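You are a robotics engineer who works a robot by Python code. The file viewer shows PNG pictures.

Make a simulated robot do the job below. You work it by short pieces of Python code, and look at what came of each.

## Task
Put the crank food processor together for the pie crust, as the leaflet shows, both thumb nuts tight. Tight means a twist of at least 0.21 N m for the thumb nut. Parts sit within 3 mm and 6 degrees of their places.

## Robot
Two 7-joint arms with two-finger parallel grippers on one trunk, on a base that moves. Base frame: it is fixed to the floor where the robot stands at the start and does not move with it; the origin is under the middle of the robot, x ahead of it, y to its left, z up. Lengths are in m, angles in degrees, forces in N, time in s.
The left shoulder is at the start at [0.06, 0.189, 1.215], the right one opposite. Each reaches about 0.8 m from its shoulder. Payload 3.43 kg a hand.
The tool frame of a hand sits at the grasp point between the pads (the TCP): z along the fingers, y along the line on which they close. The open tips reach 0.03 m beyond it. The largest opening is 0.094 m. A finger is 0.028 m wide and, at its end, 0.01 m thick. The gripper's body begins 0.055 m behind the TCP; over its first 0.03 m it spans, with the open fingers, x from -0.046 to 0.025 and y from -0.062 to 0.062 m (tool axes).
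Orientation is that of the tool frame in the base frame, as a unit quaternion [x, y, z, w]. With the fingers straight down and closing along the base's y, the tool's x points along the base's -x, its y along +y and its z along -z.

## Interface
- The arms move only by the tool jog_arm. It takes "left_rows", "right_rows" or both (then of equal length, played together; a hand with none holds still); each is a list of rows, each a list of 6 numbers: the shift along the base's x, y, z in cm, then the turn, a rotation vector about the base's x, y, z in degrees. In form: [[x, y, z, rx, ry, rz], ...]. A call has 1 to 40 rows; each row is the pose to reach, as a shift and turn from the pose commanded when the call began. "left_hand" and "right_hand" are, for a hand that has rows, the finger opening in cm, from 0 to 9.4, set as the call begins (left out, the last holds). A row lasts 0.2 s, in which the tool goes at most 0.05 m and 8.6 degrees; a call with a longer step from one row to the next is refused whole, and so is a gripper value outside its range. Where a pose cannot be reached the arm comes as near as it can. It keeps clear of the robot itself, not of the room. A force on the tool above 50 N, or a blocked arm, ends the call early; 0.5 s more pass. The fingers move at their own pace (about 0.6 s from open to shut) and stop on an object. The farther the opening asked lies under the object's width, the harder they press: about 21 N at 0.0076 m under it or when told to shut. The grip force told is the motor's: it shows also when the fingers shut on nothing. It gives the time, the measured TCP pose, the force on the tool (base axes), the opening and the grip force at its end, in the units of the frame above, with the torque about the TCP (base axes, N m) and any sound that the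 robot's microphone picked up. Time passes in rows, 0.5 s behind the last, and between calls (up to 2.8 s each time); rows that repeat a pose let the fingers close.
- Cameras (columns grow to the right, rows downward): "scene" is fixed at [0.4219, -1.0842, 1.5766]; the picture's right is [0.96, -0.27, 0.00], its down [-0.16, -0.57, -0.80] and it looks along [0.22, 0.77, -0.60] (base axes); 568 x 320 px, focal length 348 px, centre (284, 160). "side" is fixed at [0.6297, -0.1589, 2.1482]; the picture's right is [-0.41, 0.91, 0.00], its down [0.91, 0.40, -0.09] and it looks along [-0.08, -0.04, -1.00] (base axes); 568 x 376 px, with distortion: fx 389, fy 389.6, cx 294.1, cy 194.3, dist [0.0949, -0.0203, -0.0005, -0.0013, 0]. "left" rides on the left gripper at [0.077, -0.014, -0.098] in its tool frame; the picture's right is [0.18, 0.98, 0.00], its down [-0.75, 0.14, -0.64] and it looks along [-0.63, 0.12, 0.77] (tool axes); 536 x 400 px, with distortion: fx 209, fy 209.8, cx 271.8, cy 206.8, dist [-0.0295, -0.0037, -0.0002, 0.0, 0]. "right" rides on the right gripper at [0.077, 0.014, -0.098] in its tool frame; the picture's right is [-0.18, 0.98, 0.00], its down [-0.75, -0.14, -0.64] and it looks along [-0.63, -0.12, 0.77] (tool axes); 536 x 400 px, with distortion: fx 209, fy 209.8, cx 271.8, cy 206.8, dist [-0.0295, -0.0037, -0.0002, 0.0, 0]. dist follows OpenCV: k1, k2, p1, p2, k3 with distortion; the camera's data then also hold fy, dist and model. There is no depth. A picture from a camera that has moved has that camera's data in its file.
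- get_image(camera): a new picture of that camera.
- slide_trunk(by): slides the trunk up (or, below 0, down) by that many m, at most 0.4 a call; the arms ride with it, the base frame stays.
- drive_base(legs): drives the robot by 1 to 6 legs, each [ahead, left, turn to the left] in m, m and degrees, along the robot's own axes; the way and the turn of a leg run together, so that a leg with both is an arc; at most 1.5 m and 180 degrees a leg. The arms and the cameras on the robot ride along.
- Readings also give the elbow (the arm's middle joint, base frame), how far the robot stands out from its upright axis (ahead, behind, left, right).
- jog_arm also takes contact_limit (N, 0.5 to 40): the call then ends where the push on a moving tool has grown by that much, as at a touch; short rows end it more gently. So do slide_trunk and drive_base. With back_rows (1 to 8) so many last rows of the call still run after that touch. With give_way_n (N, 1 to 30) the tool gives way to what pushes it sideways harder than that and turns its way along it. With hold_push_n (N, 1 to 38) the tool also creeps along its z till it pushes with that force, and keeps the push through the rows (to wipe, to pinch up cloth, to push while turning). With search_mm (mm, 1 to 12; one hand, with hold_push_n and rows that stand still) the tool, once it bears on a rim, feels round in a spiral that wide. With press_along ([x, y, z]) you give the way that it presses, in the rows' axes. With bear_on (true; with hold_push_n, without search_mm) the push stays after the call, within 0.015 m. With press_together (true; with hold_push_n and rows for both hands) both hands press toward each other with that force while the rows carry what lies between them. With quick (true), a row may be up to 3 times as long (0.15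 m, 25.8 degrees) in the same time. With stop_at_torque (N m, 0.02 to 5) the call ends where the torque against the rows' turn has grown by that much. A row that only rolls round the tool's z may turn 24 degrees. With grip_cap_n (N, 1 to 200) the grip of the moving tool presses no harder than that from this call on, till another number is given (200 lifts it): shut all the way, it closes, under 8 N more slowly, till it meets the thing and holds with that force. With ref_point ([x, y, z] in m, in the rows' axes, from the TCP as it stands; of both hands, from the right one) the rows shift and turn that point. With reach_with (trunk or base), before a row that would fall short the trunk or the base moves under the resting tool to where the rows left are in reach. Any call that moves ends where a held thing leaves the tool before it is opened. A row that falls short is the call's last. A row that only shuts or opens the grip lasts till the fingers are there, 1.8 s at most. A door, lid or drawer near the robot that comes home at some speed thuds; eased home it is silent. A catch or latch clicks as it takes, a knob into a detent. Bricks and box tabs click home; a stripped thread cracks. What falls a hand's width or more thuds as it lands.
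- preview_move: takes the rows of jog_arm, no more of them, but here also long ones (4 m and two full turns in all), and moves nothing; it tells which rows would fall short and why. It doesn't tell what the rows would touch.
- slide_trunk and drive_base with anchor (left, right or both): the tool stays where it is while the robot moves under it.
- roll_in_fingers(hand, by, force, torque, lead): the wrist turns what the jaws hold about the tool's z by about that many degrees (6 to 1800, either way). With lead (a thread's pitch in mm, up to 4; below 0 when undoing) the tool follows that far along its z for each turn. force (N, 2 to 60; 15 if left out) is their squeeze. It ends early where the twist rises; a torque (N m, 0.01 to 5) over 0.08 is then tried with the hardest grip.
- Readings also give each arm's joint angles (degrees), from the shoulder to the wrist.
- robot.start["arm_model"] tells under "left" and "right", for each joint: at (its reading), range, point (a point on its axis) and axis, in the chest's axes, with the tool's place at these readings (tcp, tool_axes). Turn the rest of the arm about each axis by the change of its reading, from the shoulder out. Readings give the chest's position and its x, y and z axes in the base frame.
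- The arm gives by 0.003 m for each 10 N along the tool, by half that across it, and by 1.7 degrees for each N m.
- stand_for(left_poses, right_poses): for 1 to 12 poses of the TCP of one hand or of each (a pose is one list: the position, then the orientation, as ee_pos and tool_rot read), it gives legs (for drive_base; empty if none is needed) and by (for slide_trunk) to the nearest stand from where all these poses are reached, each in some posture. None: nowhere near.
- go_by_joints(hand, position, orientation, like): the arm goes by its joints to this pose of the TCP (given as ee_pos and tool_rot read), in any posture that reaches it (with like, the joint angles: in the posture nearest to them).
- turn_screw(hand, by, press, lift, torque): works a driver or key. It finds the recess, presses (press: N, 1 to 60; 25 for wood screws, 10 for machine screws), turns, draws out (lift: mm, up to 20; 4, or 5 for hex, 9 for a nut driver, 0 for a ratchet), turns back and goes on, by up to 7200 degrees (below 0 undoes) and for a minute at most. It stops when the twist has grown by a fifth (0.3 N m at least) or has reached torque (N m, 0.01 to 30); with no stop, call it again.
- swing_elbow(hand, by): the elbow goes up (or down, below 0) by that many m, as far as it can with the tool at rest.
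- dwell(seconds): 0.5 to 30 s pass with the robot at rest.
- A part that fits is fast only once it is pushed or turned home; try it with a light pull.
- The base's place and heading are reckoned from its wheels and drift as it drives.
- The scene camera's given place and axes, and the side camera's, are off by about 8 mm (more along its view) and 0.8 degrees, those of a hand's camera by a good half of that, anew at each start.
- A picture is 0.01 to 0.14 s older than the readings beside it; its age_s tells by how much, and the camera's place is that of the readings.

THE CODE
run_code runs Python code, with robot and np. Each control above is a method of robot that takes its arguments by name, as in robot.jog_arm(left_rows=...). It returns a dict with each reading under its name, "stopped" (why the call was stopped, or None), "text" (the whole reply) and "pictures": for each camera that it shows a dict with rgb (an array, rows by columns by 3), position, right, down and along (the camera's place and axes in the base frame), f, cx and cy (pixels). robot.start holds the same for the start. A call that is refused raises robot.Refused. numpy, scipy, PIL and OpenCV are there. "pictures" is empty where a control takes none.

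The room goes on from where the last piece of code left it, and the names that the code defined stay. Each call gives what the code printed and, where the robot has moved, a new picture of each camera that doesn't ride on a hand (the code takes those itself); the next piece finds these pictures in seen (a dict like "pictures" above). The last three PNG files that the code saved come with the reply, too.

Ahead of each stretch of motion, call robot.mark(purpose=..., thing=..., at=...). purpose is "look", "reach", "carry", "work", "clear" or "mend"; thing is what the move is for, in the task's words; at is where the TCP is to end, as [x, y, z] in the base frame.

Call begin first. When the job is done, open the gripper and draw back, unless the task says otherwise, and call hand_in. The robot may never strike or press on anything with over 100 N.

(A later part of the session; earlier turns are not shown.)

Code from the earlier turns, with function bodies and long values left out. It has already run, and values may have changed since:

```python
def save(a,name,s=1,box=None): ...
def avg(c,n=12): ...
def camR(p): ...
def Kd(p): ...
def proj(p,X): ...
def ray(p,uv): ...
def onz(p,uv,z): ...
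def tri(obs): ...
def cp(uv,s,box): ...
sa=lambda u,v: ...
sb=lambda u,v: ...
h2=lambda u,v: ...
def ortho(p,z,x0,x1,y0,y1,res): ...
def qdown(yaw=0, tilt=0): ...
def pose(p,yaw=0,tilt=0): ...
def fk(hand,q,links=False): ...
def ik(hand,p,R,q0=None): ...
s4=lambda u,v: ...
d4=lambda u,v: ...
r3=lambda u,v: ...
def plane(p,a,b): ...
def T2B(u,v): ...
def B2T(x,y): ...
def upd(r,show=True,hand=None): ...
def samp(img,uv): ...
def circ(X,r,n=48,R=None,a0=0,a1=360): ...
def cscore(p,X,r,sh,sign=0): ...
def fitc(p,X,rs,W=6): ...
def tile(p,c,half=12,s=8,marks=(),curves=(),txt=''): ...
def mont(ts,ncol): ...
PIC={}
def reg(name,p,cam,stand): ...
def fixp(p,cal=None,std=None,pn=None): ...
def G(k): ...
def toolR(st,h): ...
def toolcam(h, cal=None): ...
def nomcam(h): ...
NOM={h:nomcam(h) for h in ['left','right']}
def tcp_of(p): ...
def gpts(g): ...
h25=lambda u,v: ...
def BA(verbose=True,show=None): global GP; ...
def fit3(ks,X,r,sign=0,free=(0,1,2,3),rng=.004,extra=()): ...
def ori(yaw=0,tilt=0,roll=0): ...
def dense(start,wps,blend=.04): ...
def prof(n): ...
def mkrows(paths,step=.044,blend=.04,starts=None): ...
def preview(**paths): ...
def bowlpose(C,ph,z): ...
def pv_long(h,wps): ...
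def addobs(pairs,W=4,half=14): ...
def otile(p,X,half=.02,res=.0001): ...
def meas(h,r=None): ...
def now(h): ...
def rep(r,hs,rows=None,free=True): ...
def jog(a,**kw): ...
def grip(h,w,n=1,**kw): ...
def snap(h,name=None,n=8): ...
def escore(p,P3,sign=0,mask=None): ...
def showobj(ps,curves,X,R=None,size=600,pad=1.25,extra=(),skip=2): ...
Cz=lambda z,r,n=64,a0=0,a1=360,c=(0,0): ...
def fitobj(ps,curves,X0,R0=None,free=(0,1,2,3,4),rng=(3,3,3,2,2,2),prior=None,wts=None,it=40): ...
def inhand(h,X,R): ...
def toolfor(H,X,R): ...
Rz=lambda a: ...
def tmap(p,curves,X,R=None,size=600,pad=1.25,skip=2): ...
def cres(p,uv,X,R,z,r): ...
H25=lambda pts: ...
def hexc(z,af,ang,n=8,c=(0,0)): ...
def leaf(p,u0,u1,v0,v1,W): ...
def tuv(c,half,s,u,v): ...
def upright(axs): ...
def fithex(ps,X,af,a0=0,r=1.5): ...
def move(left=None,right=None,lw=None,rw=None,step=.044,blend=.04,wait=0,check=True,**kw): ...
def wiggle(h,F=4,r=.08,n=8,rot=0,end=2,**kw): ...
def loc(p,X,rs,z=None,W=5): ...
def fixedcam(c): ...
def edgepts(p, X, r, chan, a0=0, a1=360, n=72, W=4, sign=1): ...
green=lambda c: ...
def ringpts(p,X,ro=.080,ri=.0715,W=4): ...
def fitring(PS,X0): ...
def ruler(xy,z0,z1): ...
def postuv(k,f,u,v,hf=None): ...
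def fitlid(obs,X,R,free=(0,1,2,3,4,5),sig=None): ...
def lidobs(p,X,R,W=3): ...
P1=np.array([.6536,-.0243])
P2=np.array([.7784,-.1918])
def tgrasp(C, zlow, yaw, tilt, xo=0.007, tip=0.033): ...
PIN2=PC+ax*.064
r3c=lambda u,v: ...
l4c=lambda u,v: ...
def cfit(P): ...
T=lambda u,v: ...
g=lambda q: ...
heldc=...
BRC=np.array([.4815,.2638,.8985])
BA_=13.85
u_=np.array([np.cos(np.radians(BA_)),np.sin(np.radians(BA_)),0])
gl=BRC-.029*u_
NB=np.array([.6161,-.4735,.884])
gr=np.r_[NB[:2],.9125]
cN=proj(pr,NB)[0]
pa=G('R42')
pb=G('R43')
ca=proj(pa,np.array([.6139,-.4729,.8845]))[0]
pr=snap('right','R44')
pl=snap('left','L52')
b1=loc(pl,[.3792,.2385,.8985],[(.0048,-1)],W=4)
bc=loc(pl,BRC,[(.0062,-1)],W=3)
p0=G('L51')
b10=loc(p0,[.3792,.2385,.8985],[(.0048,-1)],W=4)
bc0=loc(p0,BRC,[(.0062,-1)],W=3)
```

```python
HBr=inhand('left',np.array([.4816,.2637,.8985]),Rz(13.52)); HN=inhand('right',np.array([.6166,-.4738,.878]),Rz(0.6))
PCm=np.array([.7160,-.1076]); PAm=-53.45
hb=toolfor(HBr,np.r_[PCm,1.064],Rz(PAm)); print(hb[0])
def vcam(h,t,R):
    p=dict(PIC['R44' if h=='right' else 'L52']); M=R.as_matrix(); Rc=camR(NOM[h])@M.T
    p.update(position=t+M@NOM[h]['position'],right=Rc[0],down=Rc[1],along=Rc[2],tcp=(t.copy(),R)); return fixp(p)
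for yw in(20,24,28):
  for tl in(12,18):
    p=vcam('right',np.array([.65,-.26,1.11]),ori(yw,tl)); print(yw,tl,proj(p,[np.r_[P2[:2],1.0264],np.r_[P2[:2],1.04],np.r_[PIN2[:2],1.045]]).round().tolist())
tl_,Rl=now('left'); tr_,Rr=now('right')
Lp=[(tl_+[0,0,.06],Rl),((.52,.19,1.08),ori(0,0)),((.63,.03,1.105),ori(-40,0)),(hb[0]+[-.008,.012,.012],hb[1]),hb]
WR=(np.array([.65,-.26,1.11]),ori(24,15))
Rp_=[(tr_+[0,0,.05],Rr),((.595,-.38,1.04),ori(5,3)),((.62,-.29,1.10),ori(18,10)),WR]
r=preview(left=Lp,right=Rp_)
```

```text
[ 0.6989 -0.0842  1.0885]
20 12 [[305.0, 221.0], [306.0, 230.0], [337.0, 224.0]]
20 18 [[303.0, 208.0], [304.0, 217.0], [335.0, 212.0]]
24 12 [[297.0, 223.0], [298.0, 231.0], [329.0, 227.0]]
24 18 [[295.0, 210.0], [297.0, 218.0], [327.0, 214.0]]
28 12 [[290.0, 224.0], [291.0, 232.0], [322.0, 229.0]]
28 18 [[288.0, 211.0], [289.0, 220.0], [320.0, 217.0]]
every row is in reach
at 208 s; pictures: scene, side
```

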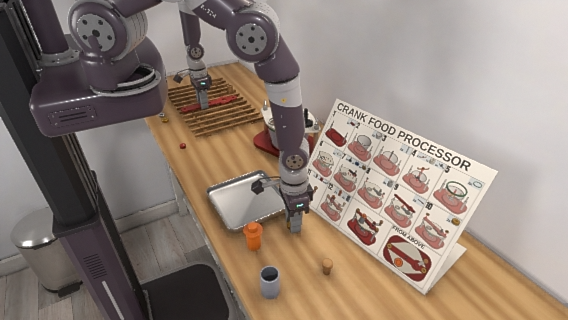

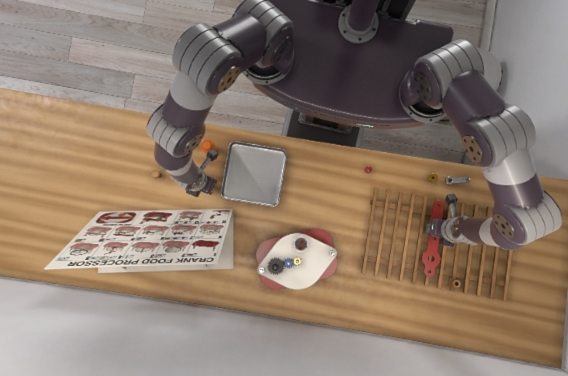

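```python
for y_,yw,tl in((-.30,8,15),(-.31,4,15),(-.31,0,15)):
    p=vcam('right',np.array([.63,y_,1.10]),ori(yw,tl)); print(y_,yw,tl,proj(p,[np.r_[P2[:2],1.0264],np.r_[P2[:2],1.06],np.r_[PIN2[:2],1.045]]).round().tolist())
WR=(np.array([.63,-.31,1.10]),ori(4,15))
Rp_=[(tr_+[0,0,.05],Rr),((.60,-.39,1.04),ori(2,3)),WR]
r=preview(left=Lp,right=Rp_)
if 'every row' in r['text']:
    robot.mark(purpose='carry',thing='bridge',at=[float(hb[0][0]),float(hb[0][1]),1.034])
    move(left=Lp,right=Rp_,blend=.05)
    pl=snap('left','L53'); pr=snap('right','R45'); save(pl,'a.png',2); save(pr,'b.png',2)
```

```text
-0.3 8 15 [[353.0, 221.0], [360.0, 243.0], [388.0, 222.0]]
-0.31 4 15 [[369.0, 217.0], [378.0, 239.0], [407.0, 216.0]]
-0.31 0 15 [[379.0, 212.0], [388.0, 235.0], [418.0, 210.0]]
every row is in reach
left tcp [ 0.6988 -0.0842  1.0888] inn [-0.2 -0.1  0.8] rd-cam [0.4 0.2 2.6] yaw -53.1 z [-0.001  0.001 -1.   ] F [0.0, -0.1, -1.5] T [0.05, -0.01, -0.02] w 0.0314 g 20.1 q [-20.5, 69.3, -13.5, 91.7, -0.3, 32.3, -42.7]
right tcp [ 0.63   -0.3104  1.0999] inn [ 0.  -0.9 -0.2] rd-cam [0.2 1.7 0.3] yaw 3.9 z [ 0.258  0.02  -0.966] F [-0.5, 0.1, -1.1] T [-0.01, -0.02, 0.01] w 0.0263 g 21.0 q [-1.9, -3.2, 84.2, 77.7, -16.6, 6.7, 24.6]
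at 212 s; pictures: scene, side, a.png, b.png
```

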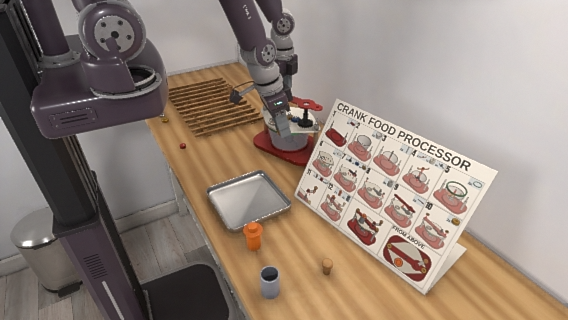

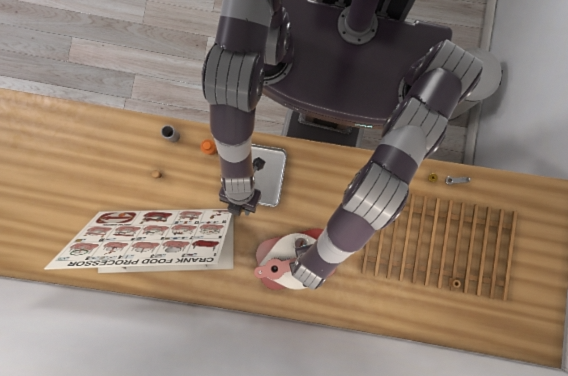

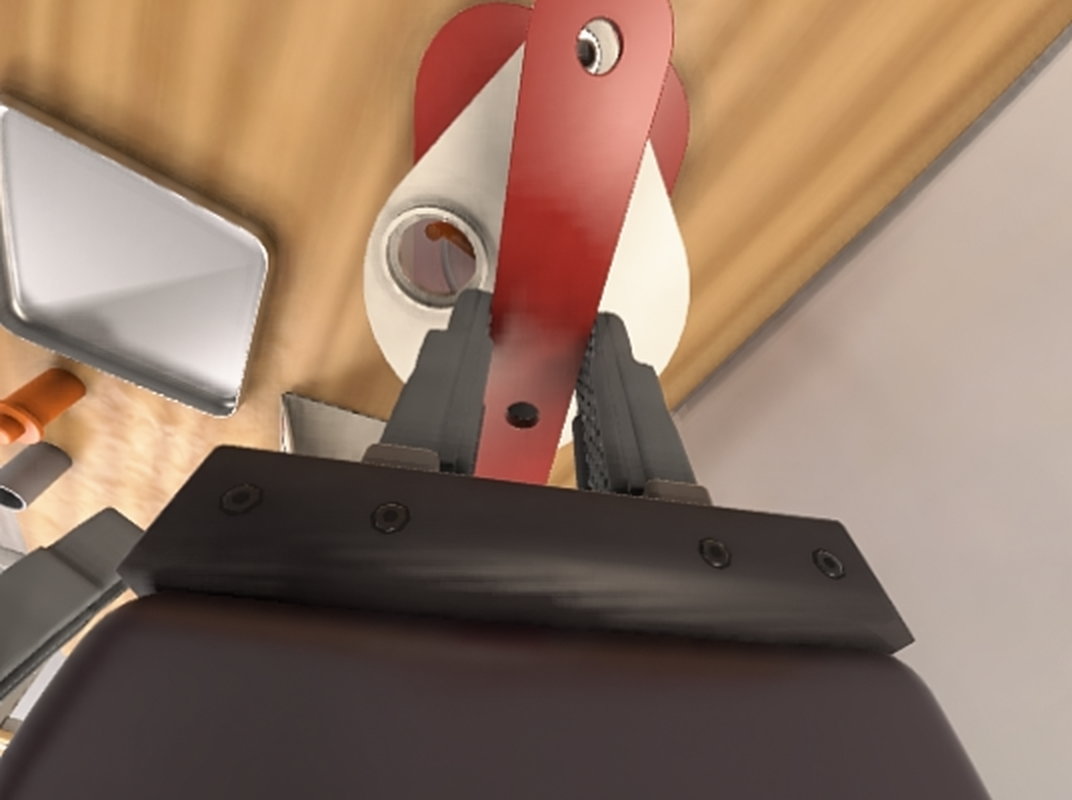

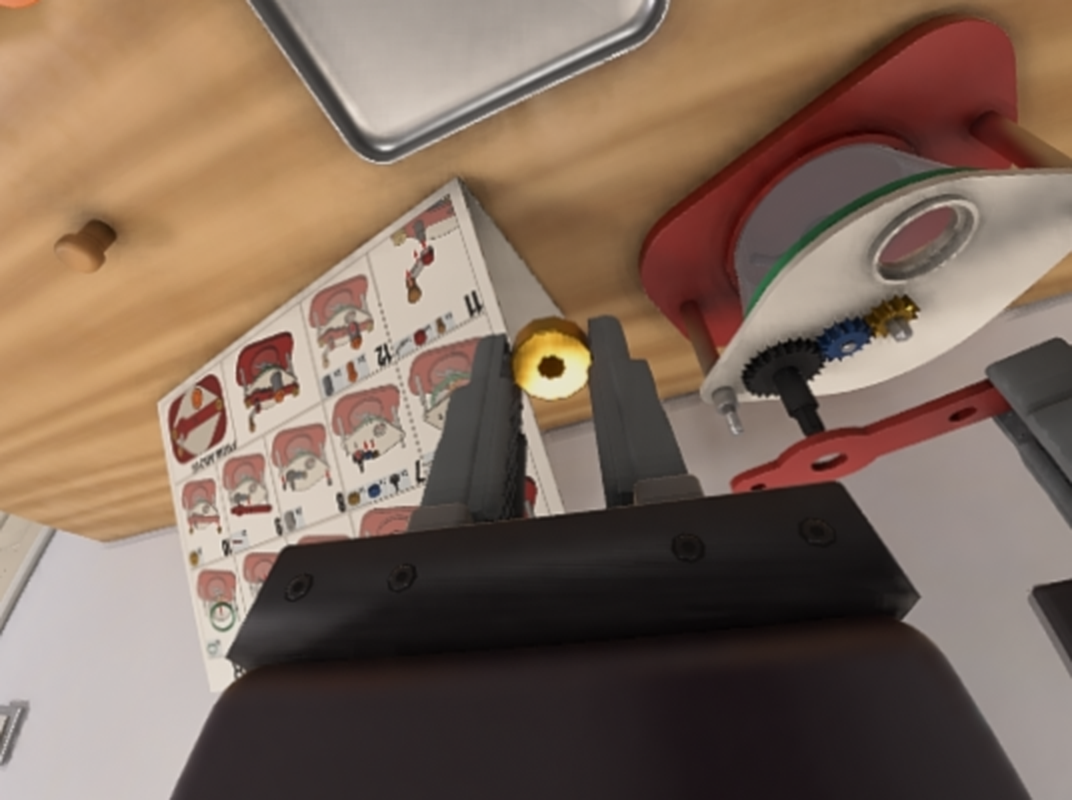

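```python
def brpose():
    t,R=now('left'); return t+R.apply(HBr[0]),R*HBr[1]
def brcurves(X,R):
    M=R.as_matrix(); return [Cz(0,r_,20,c=(c_,0))@M.T+X for c_,r_ in((-.1053,.0048),(0,.0062),(.064,.0098),(.105,.0048))]
def tgt(): return [circ(np.r_[P1[:2],1.0264],.003,12),circ(np.r_[P2[:2],1.0264],.003,12),circ(np.r_[P1[:2],1.002],.008,20),circ(np.r_[.7543,-.1594,1.030],.0085,20)]
X,R=brpose(); print(X,R.as_rotvec(degrees=True))
cs=brcurves(X,R)+tgt()
c1=proj(pl,X+R.apply([-.105,0,0]))[0]; c2=proj(pr,np.r_[.76,-.165,1.04])[0]; print(c1,c2)
save(mont([tile(pl,c1,22,16,curves=[proj(pl,q) for q in cs]),tile(pl,proj(pl,X)[0],22,16,curves=[proj(pl,q) for q in cs])],2),'a.png')
save(tile(pr,c2+[20,0],70,10,curves=[proj(pr,q) for q in cs]),'b.png')
```

```text
[ 0.716  -0.1076  1.0643] [  0.1231  -0.0159 -53.47  ]
[299.241   24.5011] [398.9781 215.4783]
at 212 s; pictures: a.png, b.png
```

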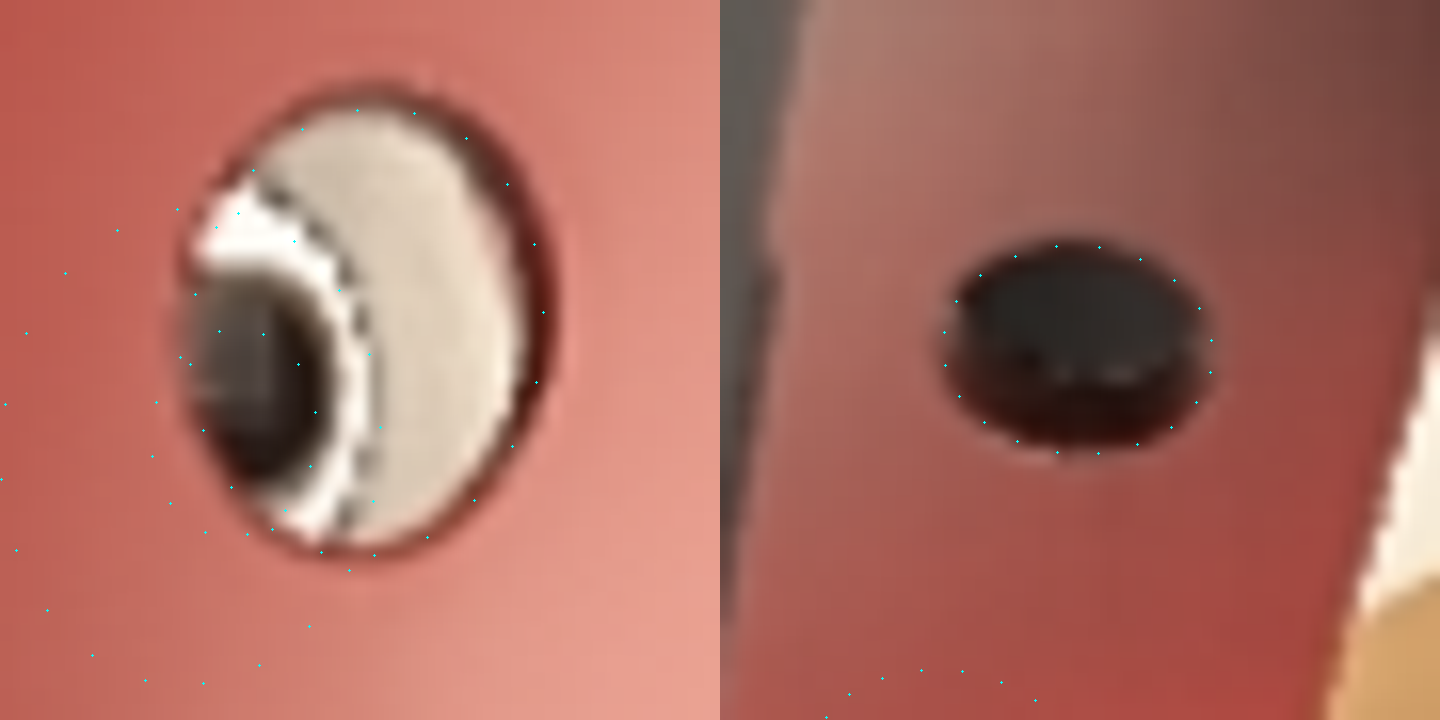

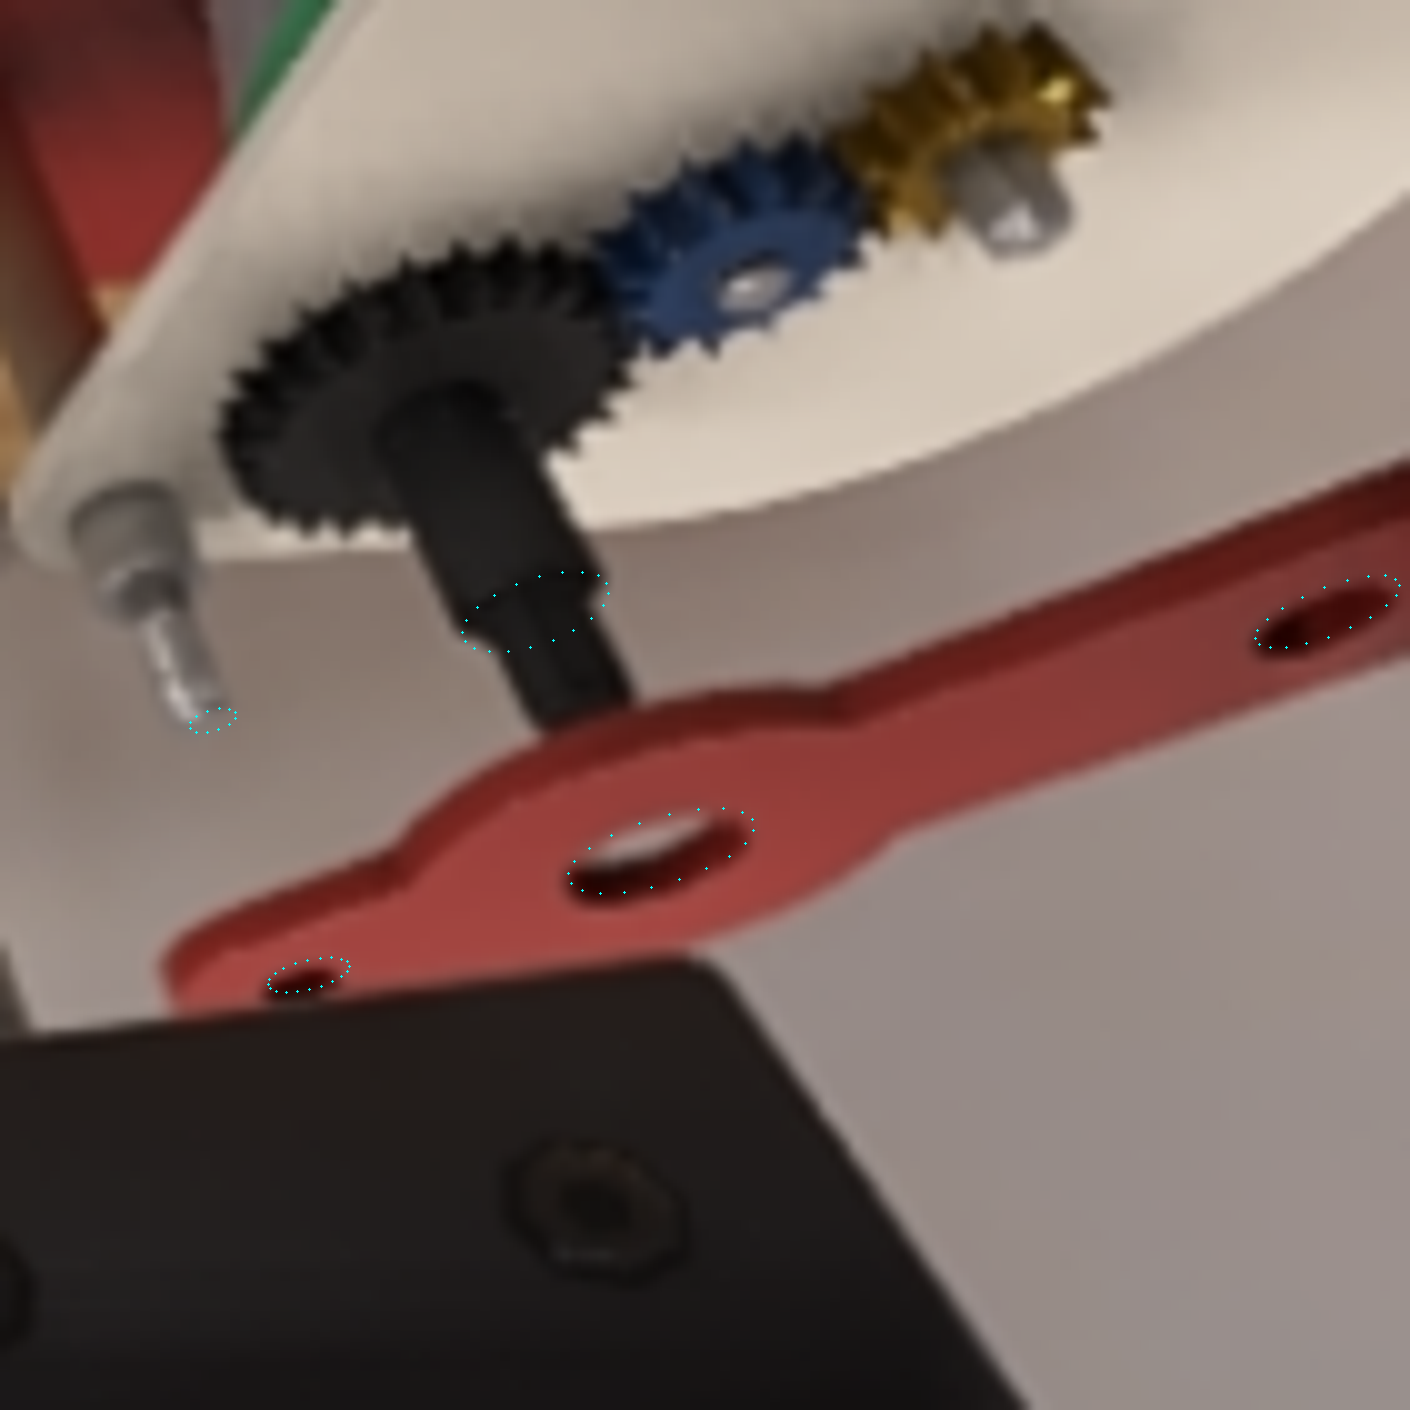

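```python
t,R=now('left'); ax=np.array([np.cos(np.radians(PAm)),np.sin(np.radians(PAm)),0])
t2=t-.0004*ax
move(left=[(t2-[0,0,.005],R),(t2-[0,0,.022],R)],step=.012,blend=.004)
r=move(left=[(t2-[0,0,.057],R)],step=.004,contact_limit=5)
pl=snap('left','L54'); pr=snap('right','R46')
X,R=brpose(); print(X); cs=brcurves(X,R)+tgt()
c1=proj(pl,X+R.apply([-.105,0,0]))[0]
save(mont([tile(pl,c1,22,16,curves=[proj(pl,q) for q in cs]),tile(pl,proj(pl,X)[0],22,16,curves=[proj(pl,q) for q in cs])],2),'a.png')
save(tile(pr,c2+[20,-15],70,10),'b.png')
```

```text
left tcp [ 0.6986 -0.0845  1.0667] inn [ 0.2 -1.5 -0.2] rd-cam [-1.7 -1.2  0.1] yaw -53.1 z [-0.001  0.002 -1.   ] F [0.2, 0.8, -2.1] T [0.06, 0.01, 0.0] w 0.0314 g 21.2 q [-20.5, 72.1, -12.6, 89.8, -0.4, 30.6, -42.6]
left tcp [ 0.6992 -0.0846  1.0332] inn None rd-cam [-0.5 -0.4  0.3] yaw -53.1 z [ 0.002 -0.001 -1.   ] F [-0.2, -0.6, 0.8] T [-0.06, -0.01, -0.05] w 0.0314 g 20.8 q [-20.3, 76.7, -11.4, 85.9, 0.0, 28.6, -43.2]
STOPPED: stopped in row 11 (left hand): the force on the tool changed by as much as was asked; the commanded pose now lies on the row's line, as far along as the tool got
[ 0.7165 -0.1081  1.0088]
at 216 s; pictures: scene, side, a.png, b.png
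```

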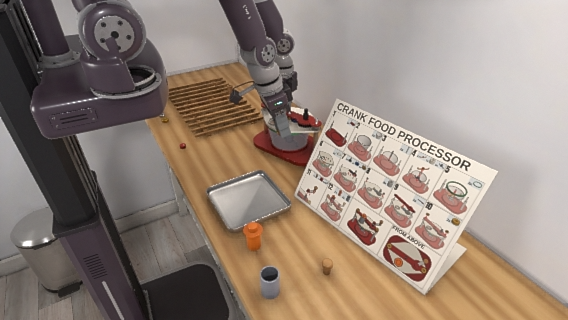

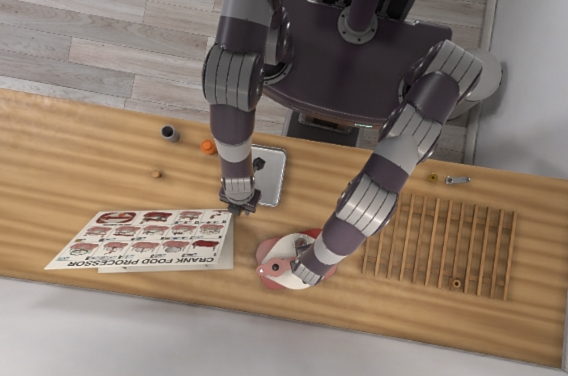

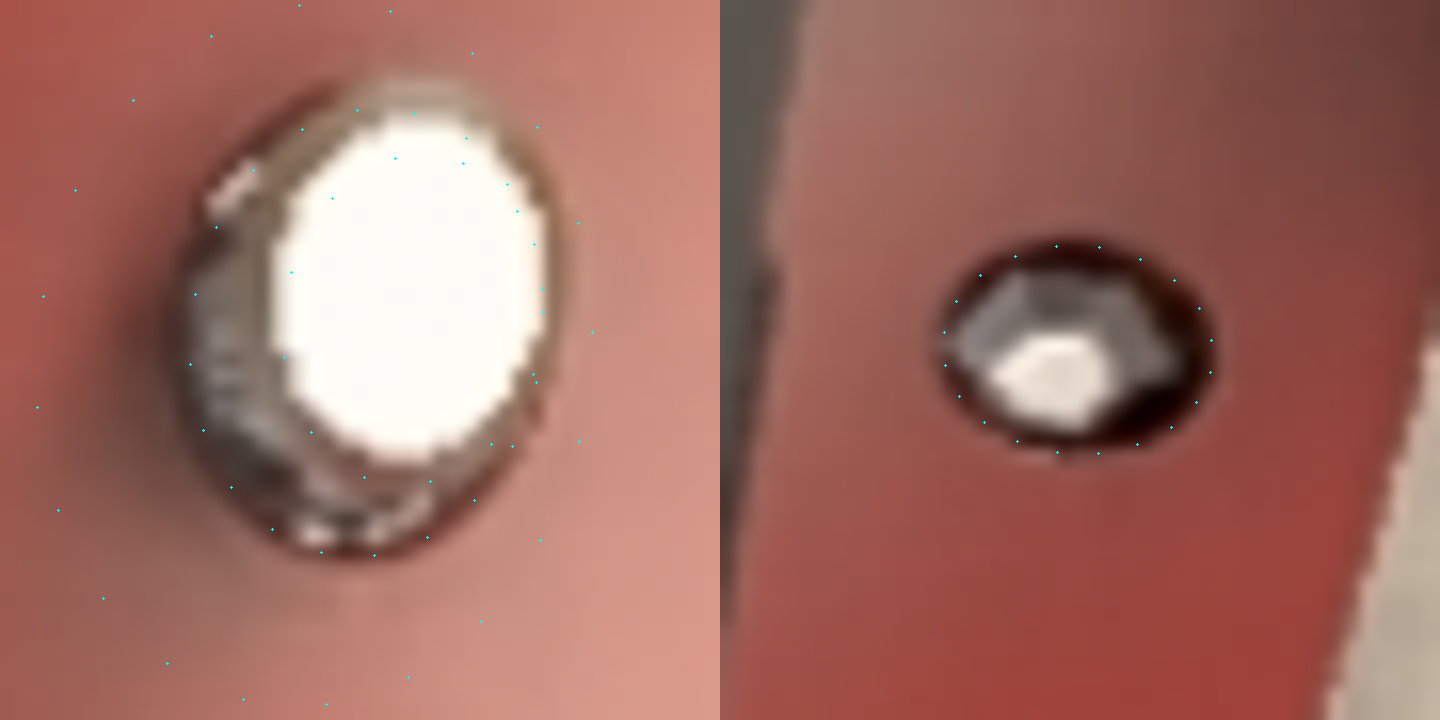

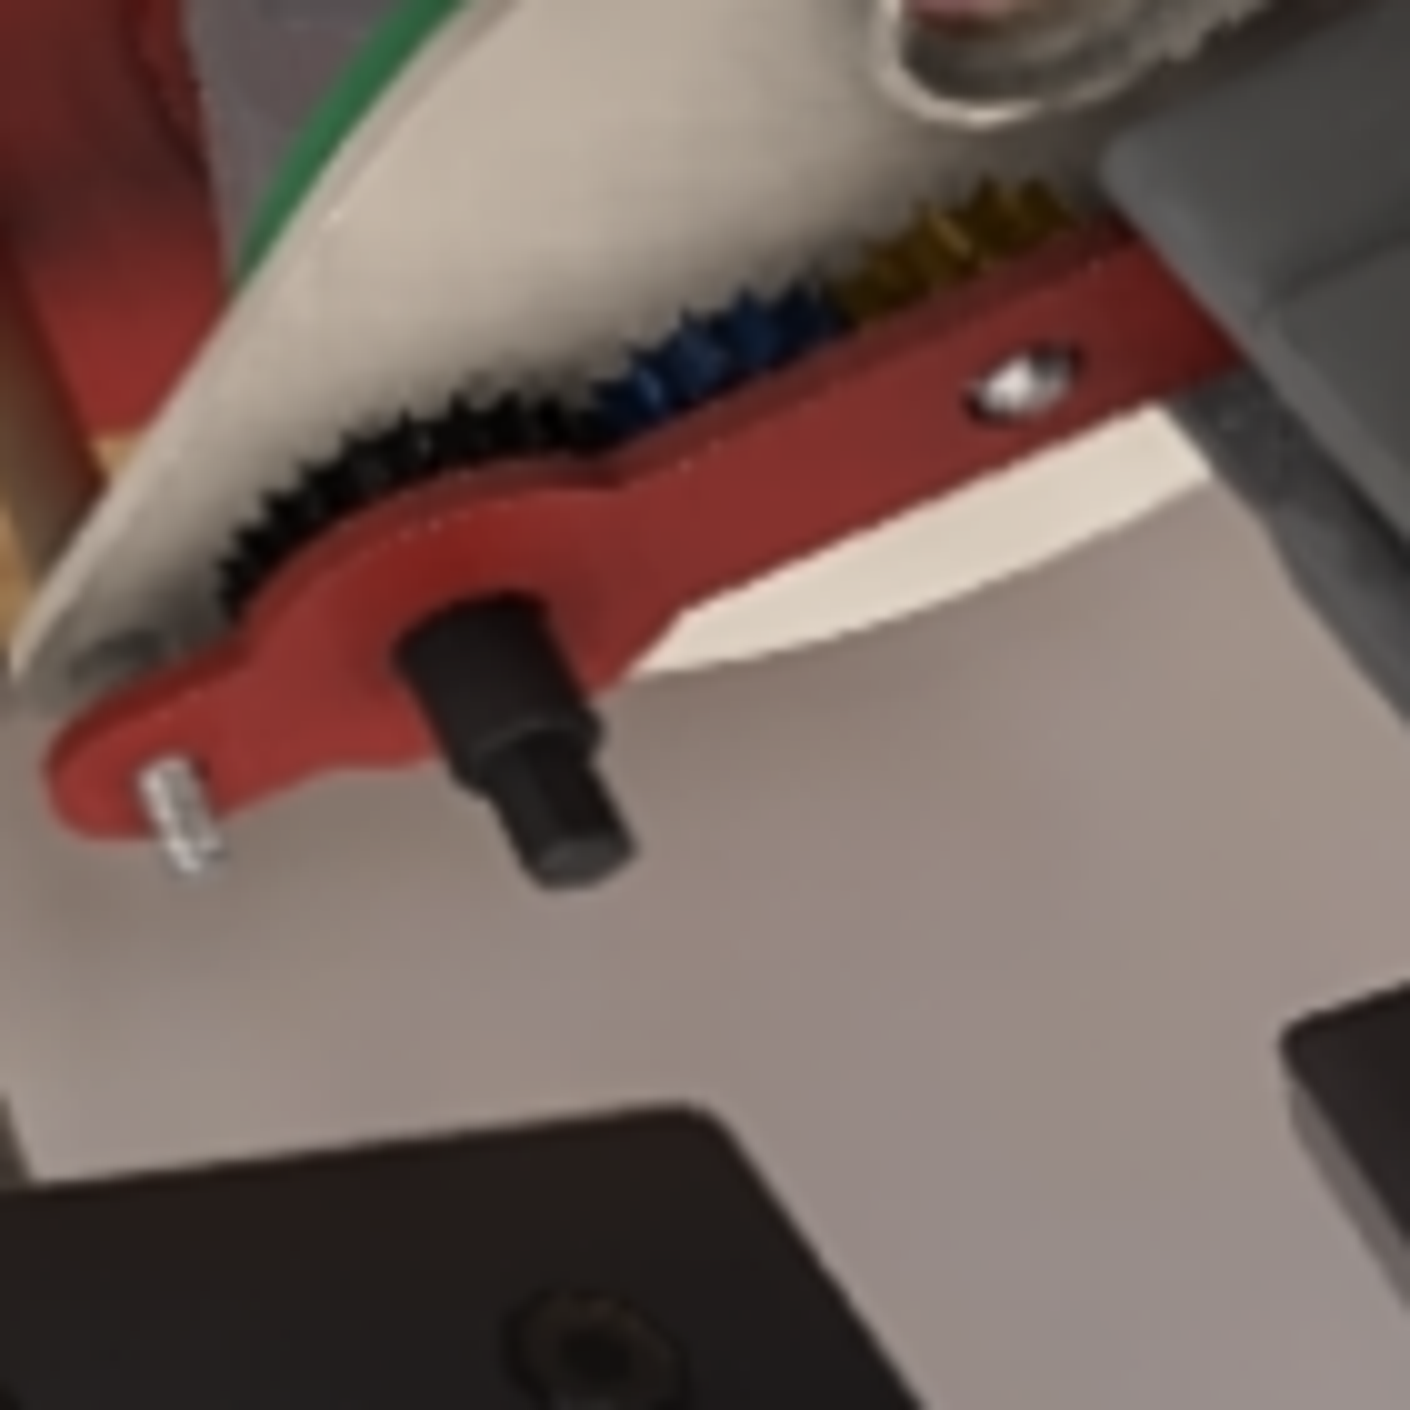

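```python
pa=G('L40'); pb=G('L41')
Xa=loc(pa,[.302,.193,.887],[(.0045,-1)],W=6); print(Xa, loc(pb,[.302,.193,.887],[(.0045,-1)],W=6))
save(mont([otile(pa,Xa,.02,.00007),otile(pb,Xa,.02,.00007)],2),'a.png')
NA=Xa.copy()
tl_,Rl=now('left'); tr_,Rr=now('right')
hn=toolfor(HN,np.r_[P2[:2],1.0264+.04],Rz(-8.3)); print(hn[0])
for yw in(0,20,40):
    Lp=[(tl_+[0,0,.06],Rl),((.56,.07,1.08),ori(-25,0)),((.38,.19,1.0),ori(yw,0)),((NA[0]+.008,NA[1],.955),ori(yw,0)),((NA[0],NA[1],.94),ori(yw,0)),((NA[0],NA[1],.913),ori(yw,0))]
    Rp_=[((.68,-.245,1.11),ori(0,8)),hn]
    r=preview(left=Lp,right=Rp_)
```

```text
[0.3009 0.1936 0.887 ] [0.3011 0.1953 0.887 ]
[ 0.7782 -0.192   1.1015]
every row is in reach
every row is in reach
every row is in reach
at 216 s; pictures: scene, side, a.png
```

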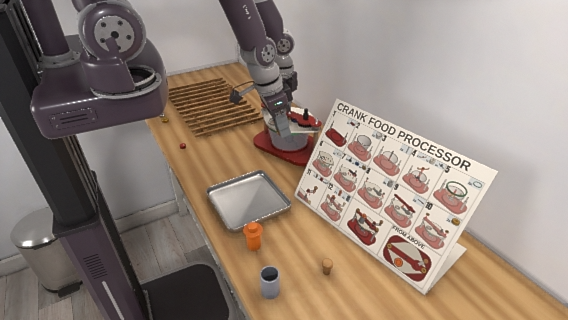

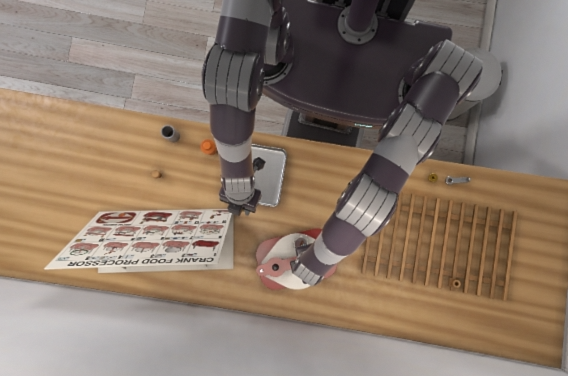

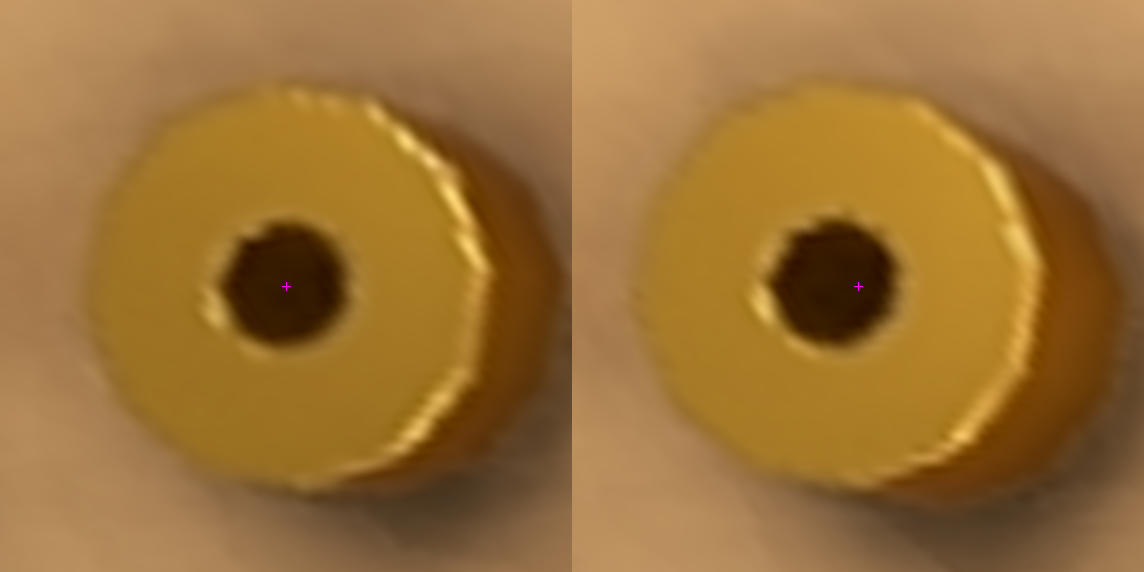

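```python
robot.mark(purpose='clear',thing='bridge',at=[float(x) for x in tl_+[0,0,.05]])
move(left=[(tl_+[0,0,.04],Rl)],lw=4.4,wait=1,step=.025)
robot.mark(purpose='reach',thing='thumb nuts',at=[float(NA[0]),float(NA[1]),.913])
Lp=[(tl_+[-.02,.025,.06],Rl),((.56,.07,1.08),ori(-25,0)),((.38,.19,1.0),ori(19.5,0)),((NA[0]+.008,NA[1],.953),ori(19.5,0))]
Rp_=[((.68,-.245,1.11),ori(0,8)),hn]
move(left=Lp,right=Rp_)
pl=snap('left','L55'); pr=snap('right','R47')
Xr=heldc('right',HN); print(Xr)
cr=proj(pr,Xr-[0,0,.012])[0]; cl=proj(pl,NA)[0]
cv=[Cz(.009,.014,24),Cz(.009,.0045,16),Cz(0,.014,24)]
save(mont([tile(pl,cl,30,12,curves=[proj(pl,q+NA-[0,0,.009]) for q in cv]),tile(pr,cr,45,8,curves=[proj(pr,q+Xr) for q in cv]+[proj(pr,circ(np.r_[P2[:2],1.0264],.003,12))])],2),'b.png')
save(pl,'a.png',2)
```

```text
left tcp [ 0.699  -0.0844  1.0734] inn [-0.5  0.5  0.5] rd-cam [ 0.4  0.1 -0. ] yaw -53.1 z [ 0.002 -0.002 -1.   ] F [0.6, 0.3, -0.5] T [0.04, -0.05, -0.01] w 0.0441 g 0.1 q [-20.3, 70.6, -11.6, 89.9, 0.0, 30.9, -43.2]
left tcp [0.3086 0.1938 0.9532] inn [-0.8  0.6  0.6] rd-cam [-0.2 -0.6 -0.2] yaw 19.5 z [-0.    -0.001 -1.   ] F [-0.2, -0.1, 0.1] T [-0.04, -0.01, -0.01] w 0.0441 g 0.1 q [58.4, 70.9, 17.5, 120.3, -0.2, -28.7, -49.1]
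right tcp [ 0.7778 -0.1914  1.1016] inn [-1.   1.6  0.2] rd-cam [ 1.   0.9 -0.5] yaw -8.1 z [ 0.    -0.001 -1.   ] F [0.2, 0.8, -1.0] T [-0.02, -0.01, -0.01] w 0.0263 g 20.8 q [-10.5, 51.1, 40.1, 38.3, 0.0, 50.4, 28.9]
[ 0.778  -0.1911  1.0665]
at 221 s; pictures: scene, side, b.png, a.png
```

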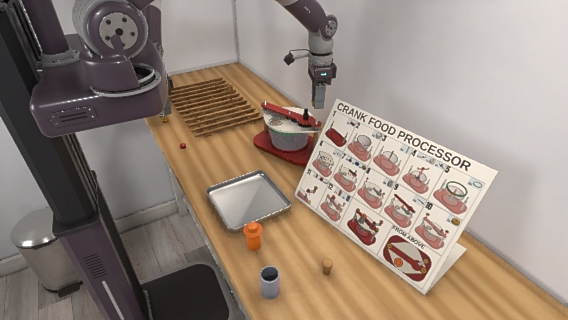

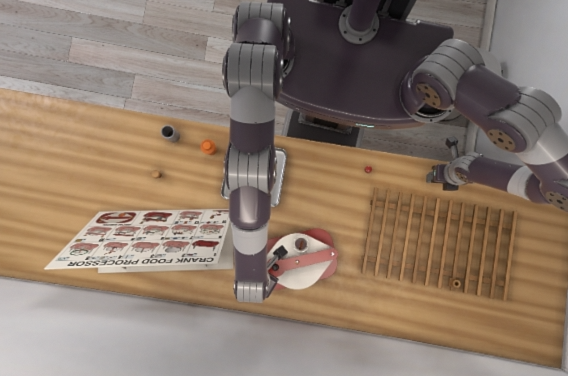

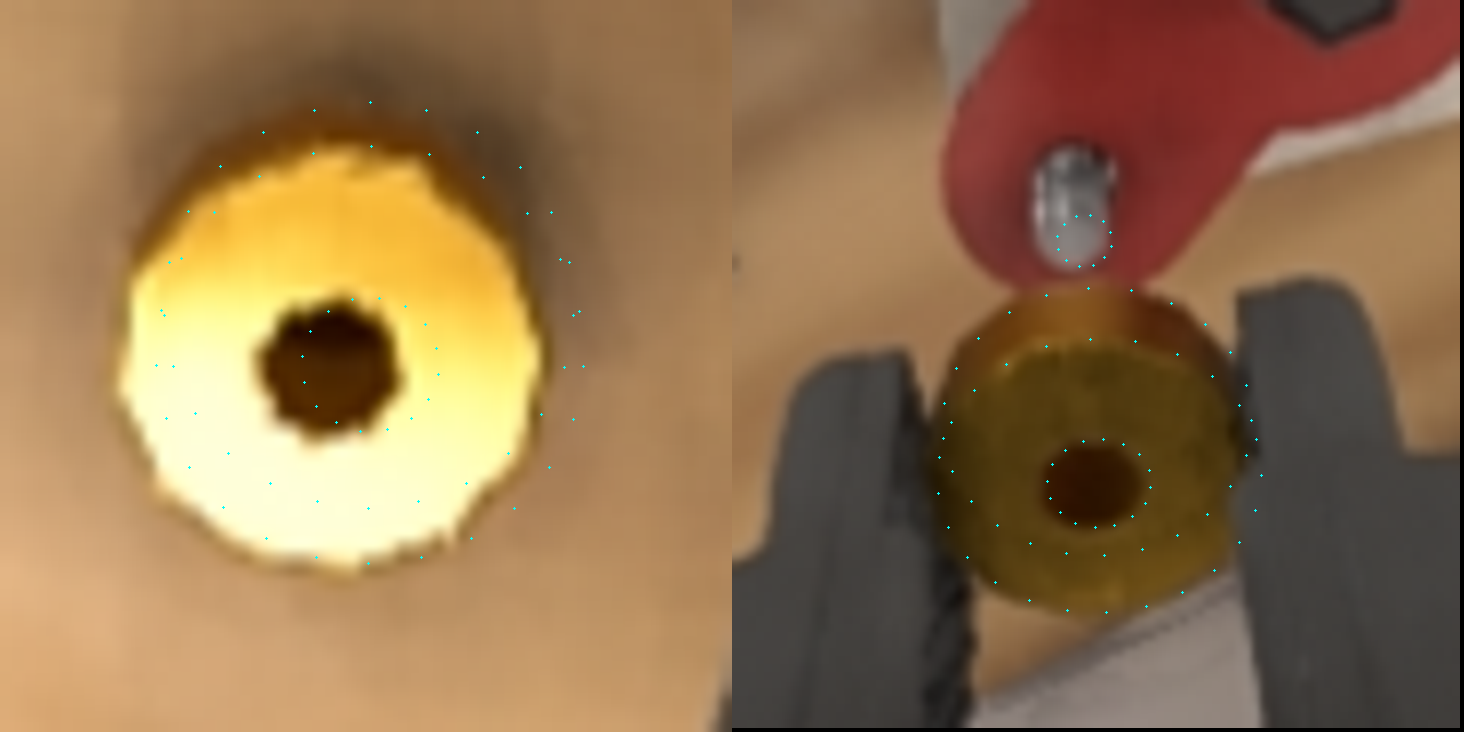

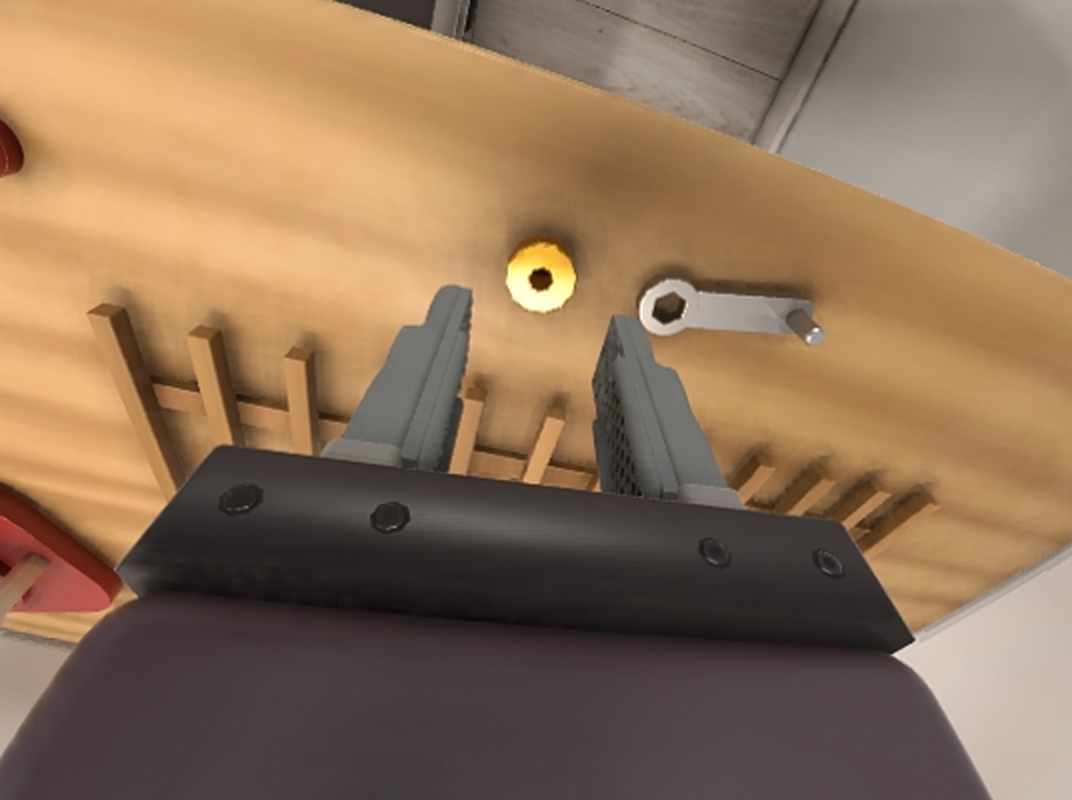

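```python
ua=tuv(cl,30,12,329,369); print(tri([(pl,ua),(G('L40'),proj(G('L40'),Xa)[0])]), tri([(pl,ua),(G('L41'),proj(G('L41'),[.3011,.1953,.887])[0])]))
NA=onz(pl,ua,.887); print(NA, onz(pl,tuv(cl,30,12,340,106),.878))
hq=onz(pr,tuv(cr,45,8,360,486),Xr[2]+.009); q2=onz(pr,tuv(cr,45,8,340,243),1.0264); print(hq,q2,q2-hq)
tr_,Rr=now('right'); ar=tr_+np.r_[(q2-hq)[:2],1.0264-Xr[2]]; print(ar)
gl=np.r_[NA[:2],.9132]
robot.mark(purpose='carry',thing='thumb nuts',at=[float(x) for x in ar])
move(left=[(gl+[0,0,.016],ori(19.5)),(gl,ori(19.5))],right=[(ar+[0,0,.018],Rr),(ar+[0,0,.003],Rr)],step=.016,blend=.008)
a=mkrows({'right':[(ar-[0,0,.016],Rr)]},.003); a['left_rows']=[[0.]*6]*len(a['right_rows']); a['left_hand']=0
r=jog(a,contact_limit=4)
print(heldc('right',HN))
pl=snap('left','L56'); pr=snap('right','R48')
save(mont([tile(pl,proj(pl,NA)[0],35,10,curves=[proj(pl,q+NA-[0,0,.009]) for q in cv]),tile(pr,cr,45,8)],2),'b.png')
```

```text
(array([0.3006, 0.1904, 0.8921]), [array([ 0. , -0.3]), array([0. , 0.3])]) (array([0.2997, 0.19  , 0.8941]), [array([ 0.1, -0.4]), array([-0.1,  0.5])])
[0.3025 0.1914 0.887 ] [0.29  0.185 0.878]
[ 0.7781 -0.1917  1.0755] [ 0.7782 -0.1931  1.0264] [ 0.0002 -0.0014 -0.0491]
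[ 0.7779 -0.1928  1.0615]
left tcp [0.3022 0.1916 0.9128] inn [-0.8  0.4 -0.9] rd-cam [-2.1 -1.2  1.7] yaw 19.5 z [-0.    -0.001 -1.   ] F [0.2, 0.0, -0.3] T [-0.01, -0.04, 0.03] w 0.0441 g 0.0 q [59.6, 79.6, 18.1, 111.9, -0.2, -29.6, -50.2]
right tcp [ 0.7782 -0.1925  1.0647] inn [0.7 0.5 0.4] rd-cam [0.6 1.8 0.4] yaw -8.1 z [ 0.001 -0.001 -1.   ] F [0.6, 1.4, -0.8] T [-0.04, 0.03, -0.02] w 0.0263 g 21.3 q [-10.3, 59.4, 35.2, 39.0, 0.0, 46.2, 28.8]
left tcp [0.3018 0.1923 0.9128] inn None rd-cam [-1.4 -1.7  0.4] yaw 19.4 z [-0.    -0.005 -1.   ] F [0.2, 0.3, -0.2] T [-0.02, 0.0, 0.01] w 0.0266 g 21.4 q [59.5, 79.6, 18.0, 111.8, -0.1, -29.3, -50.2]
right tcp [ 0.7784 -0.1927  1.0617] inn None rd-cam [0.6 3.4 0.7] yaw -8.1 z [ 0.002 -0.001 -1.   ] F [0.5, 0.8, 0.0] T [0.01, -0.01, 0.02] w 0.0263 g 21.3 q [-10.3, 60.0, 35.0, 38.7, 0.0, 46.1, 28.8]
STOPPED: stopped in row 4 (right hand): the force on the tool changed by as much as was asked; the commanded pose now lies on the row's line, as far along as the tool got
[ 0.7787 -0.1924  1.0266]
at 224 s; pictures: scene, side, b.png
```

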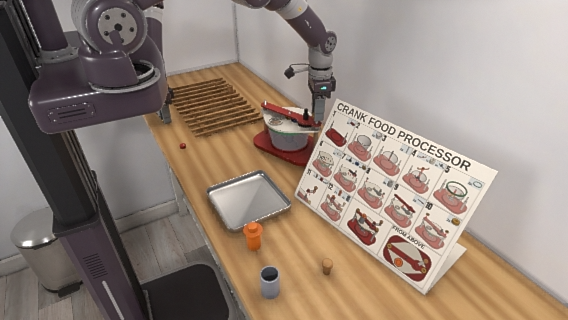

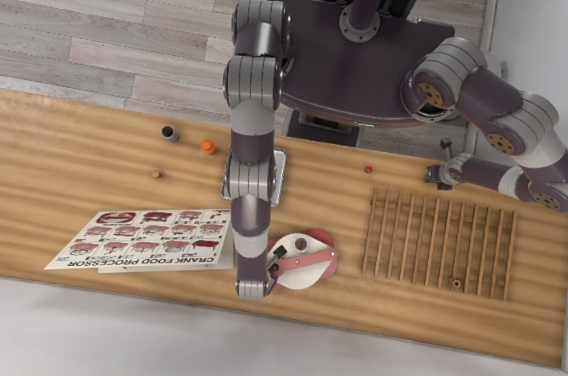

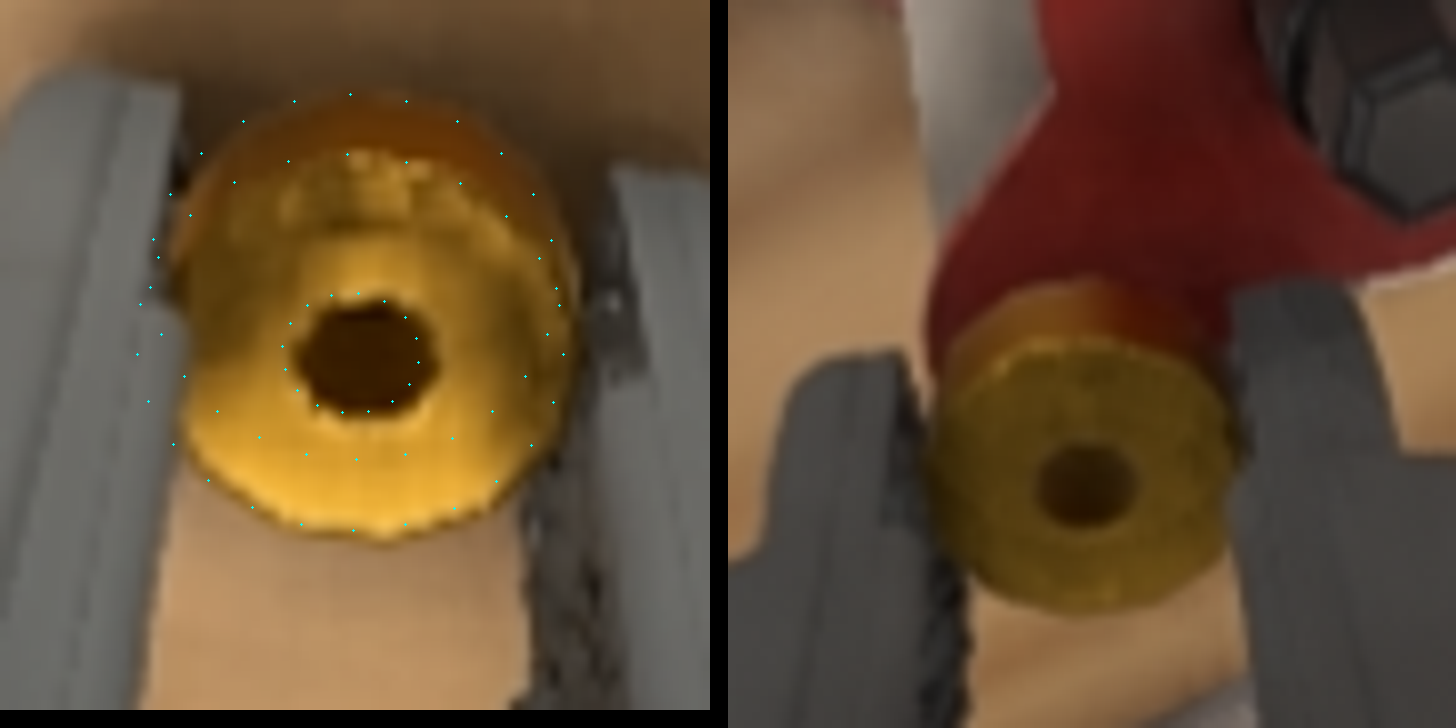

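```python
g=lambda q:dict(q,rgb=255*(np.asarray(q['rgb'],float)/255)**.7)
c=np.array([274,178])
save(mont([tile(g(G(k)),c,27,12,txt=k) for k in('R44','R45','R47','R48')],2),'a.png')
sc=fixedcam('scene'); save(tile(sc,proj(sc,np.r_[P2[:2],1.03])[0],16,22),'b.png')
```

```text
at 224 s; pictures: a.png, b.png
```

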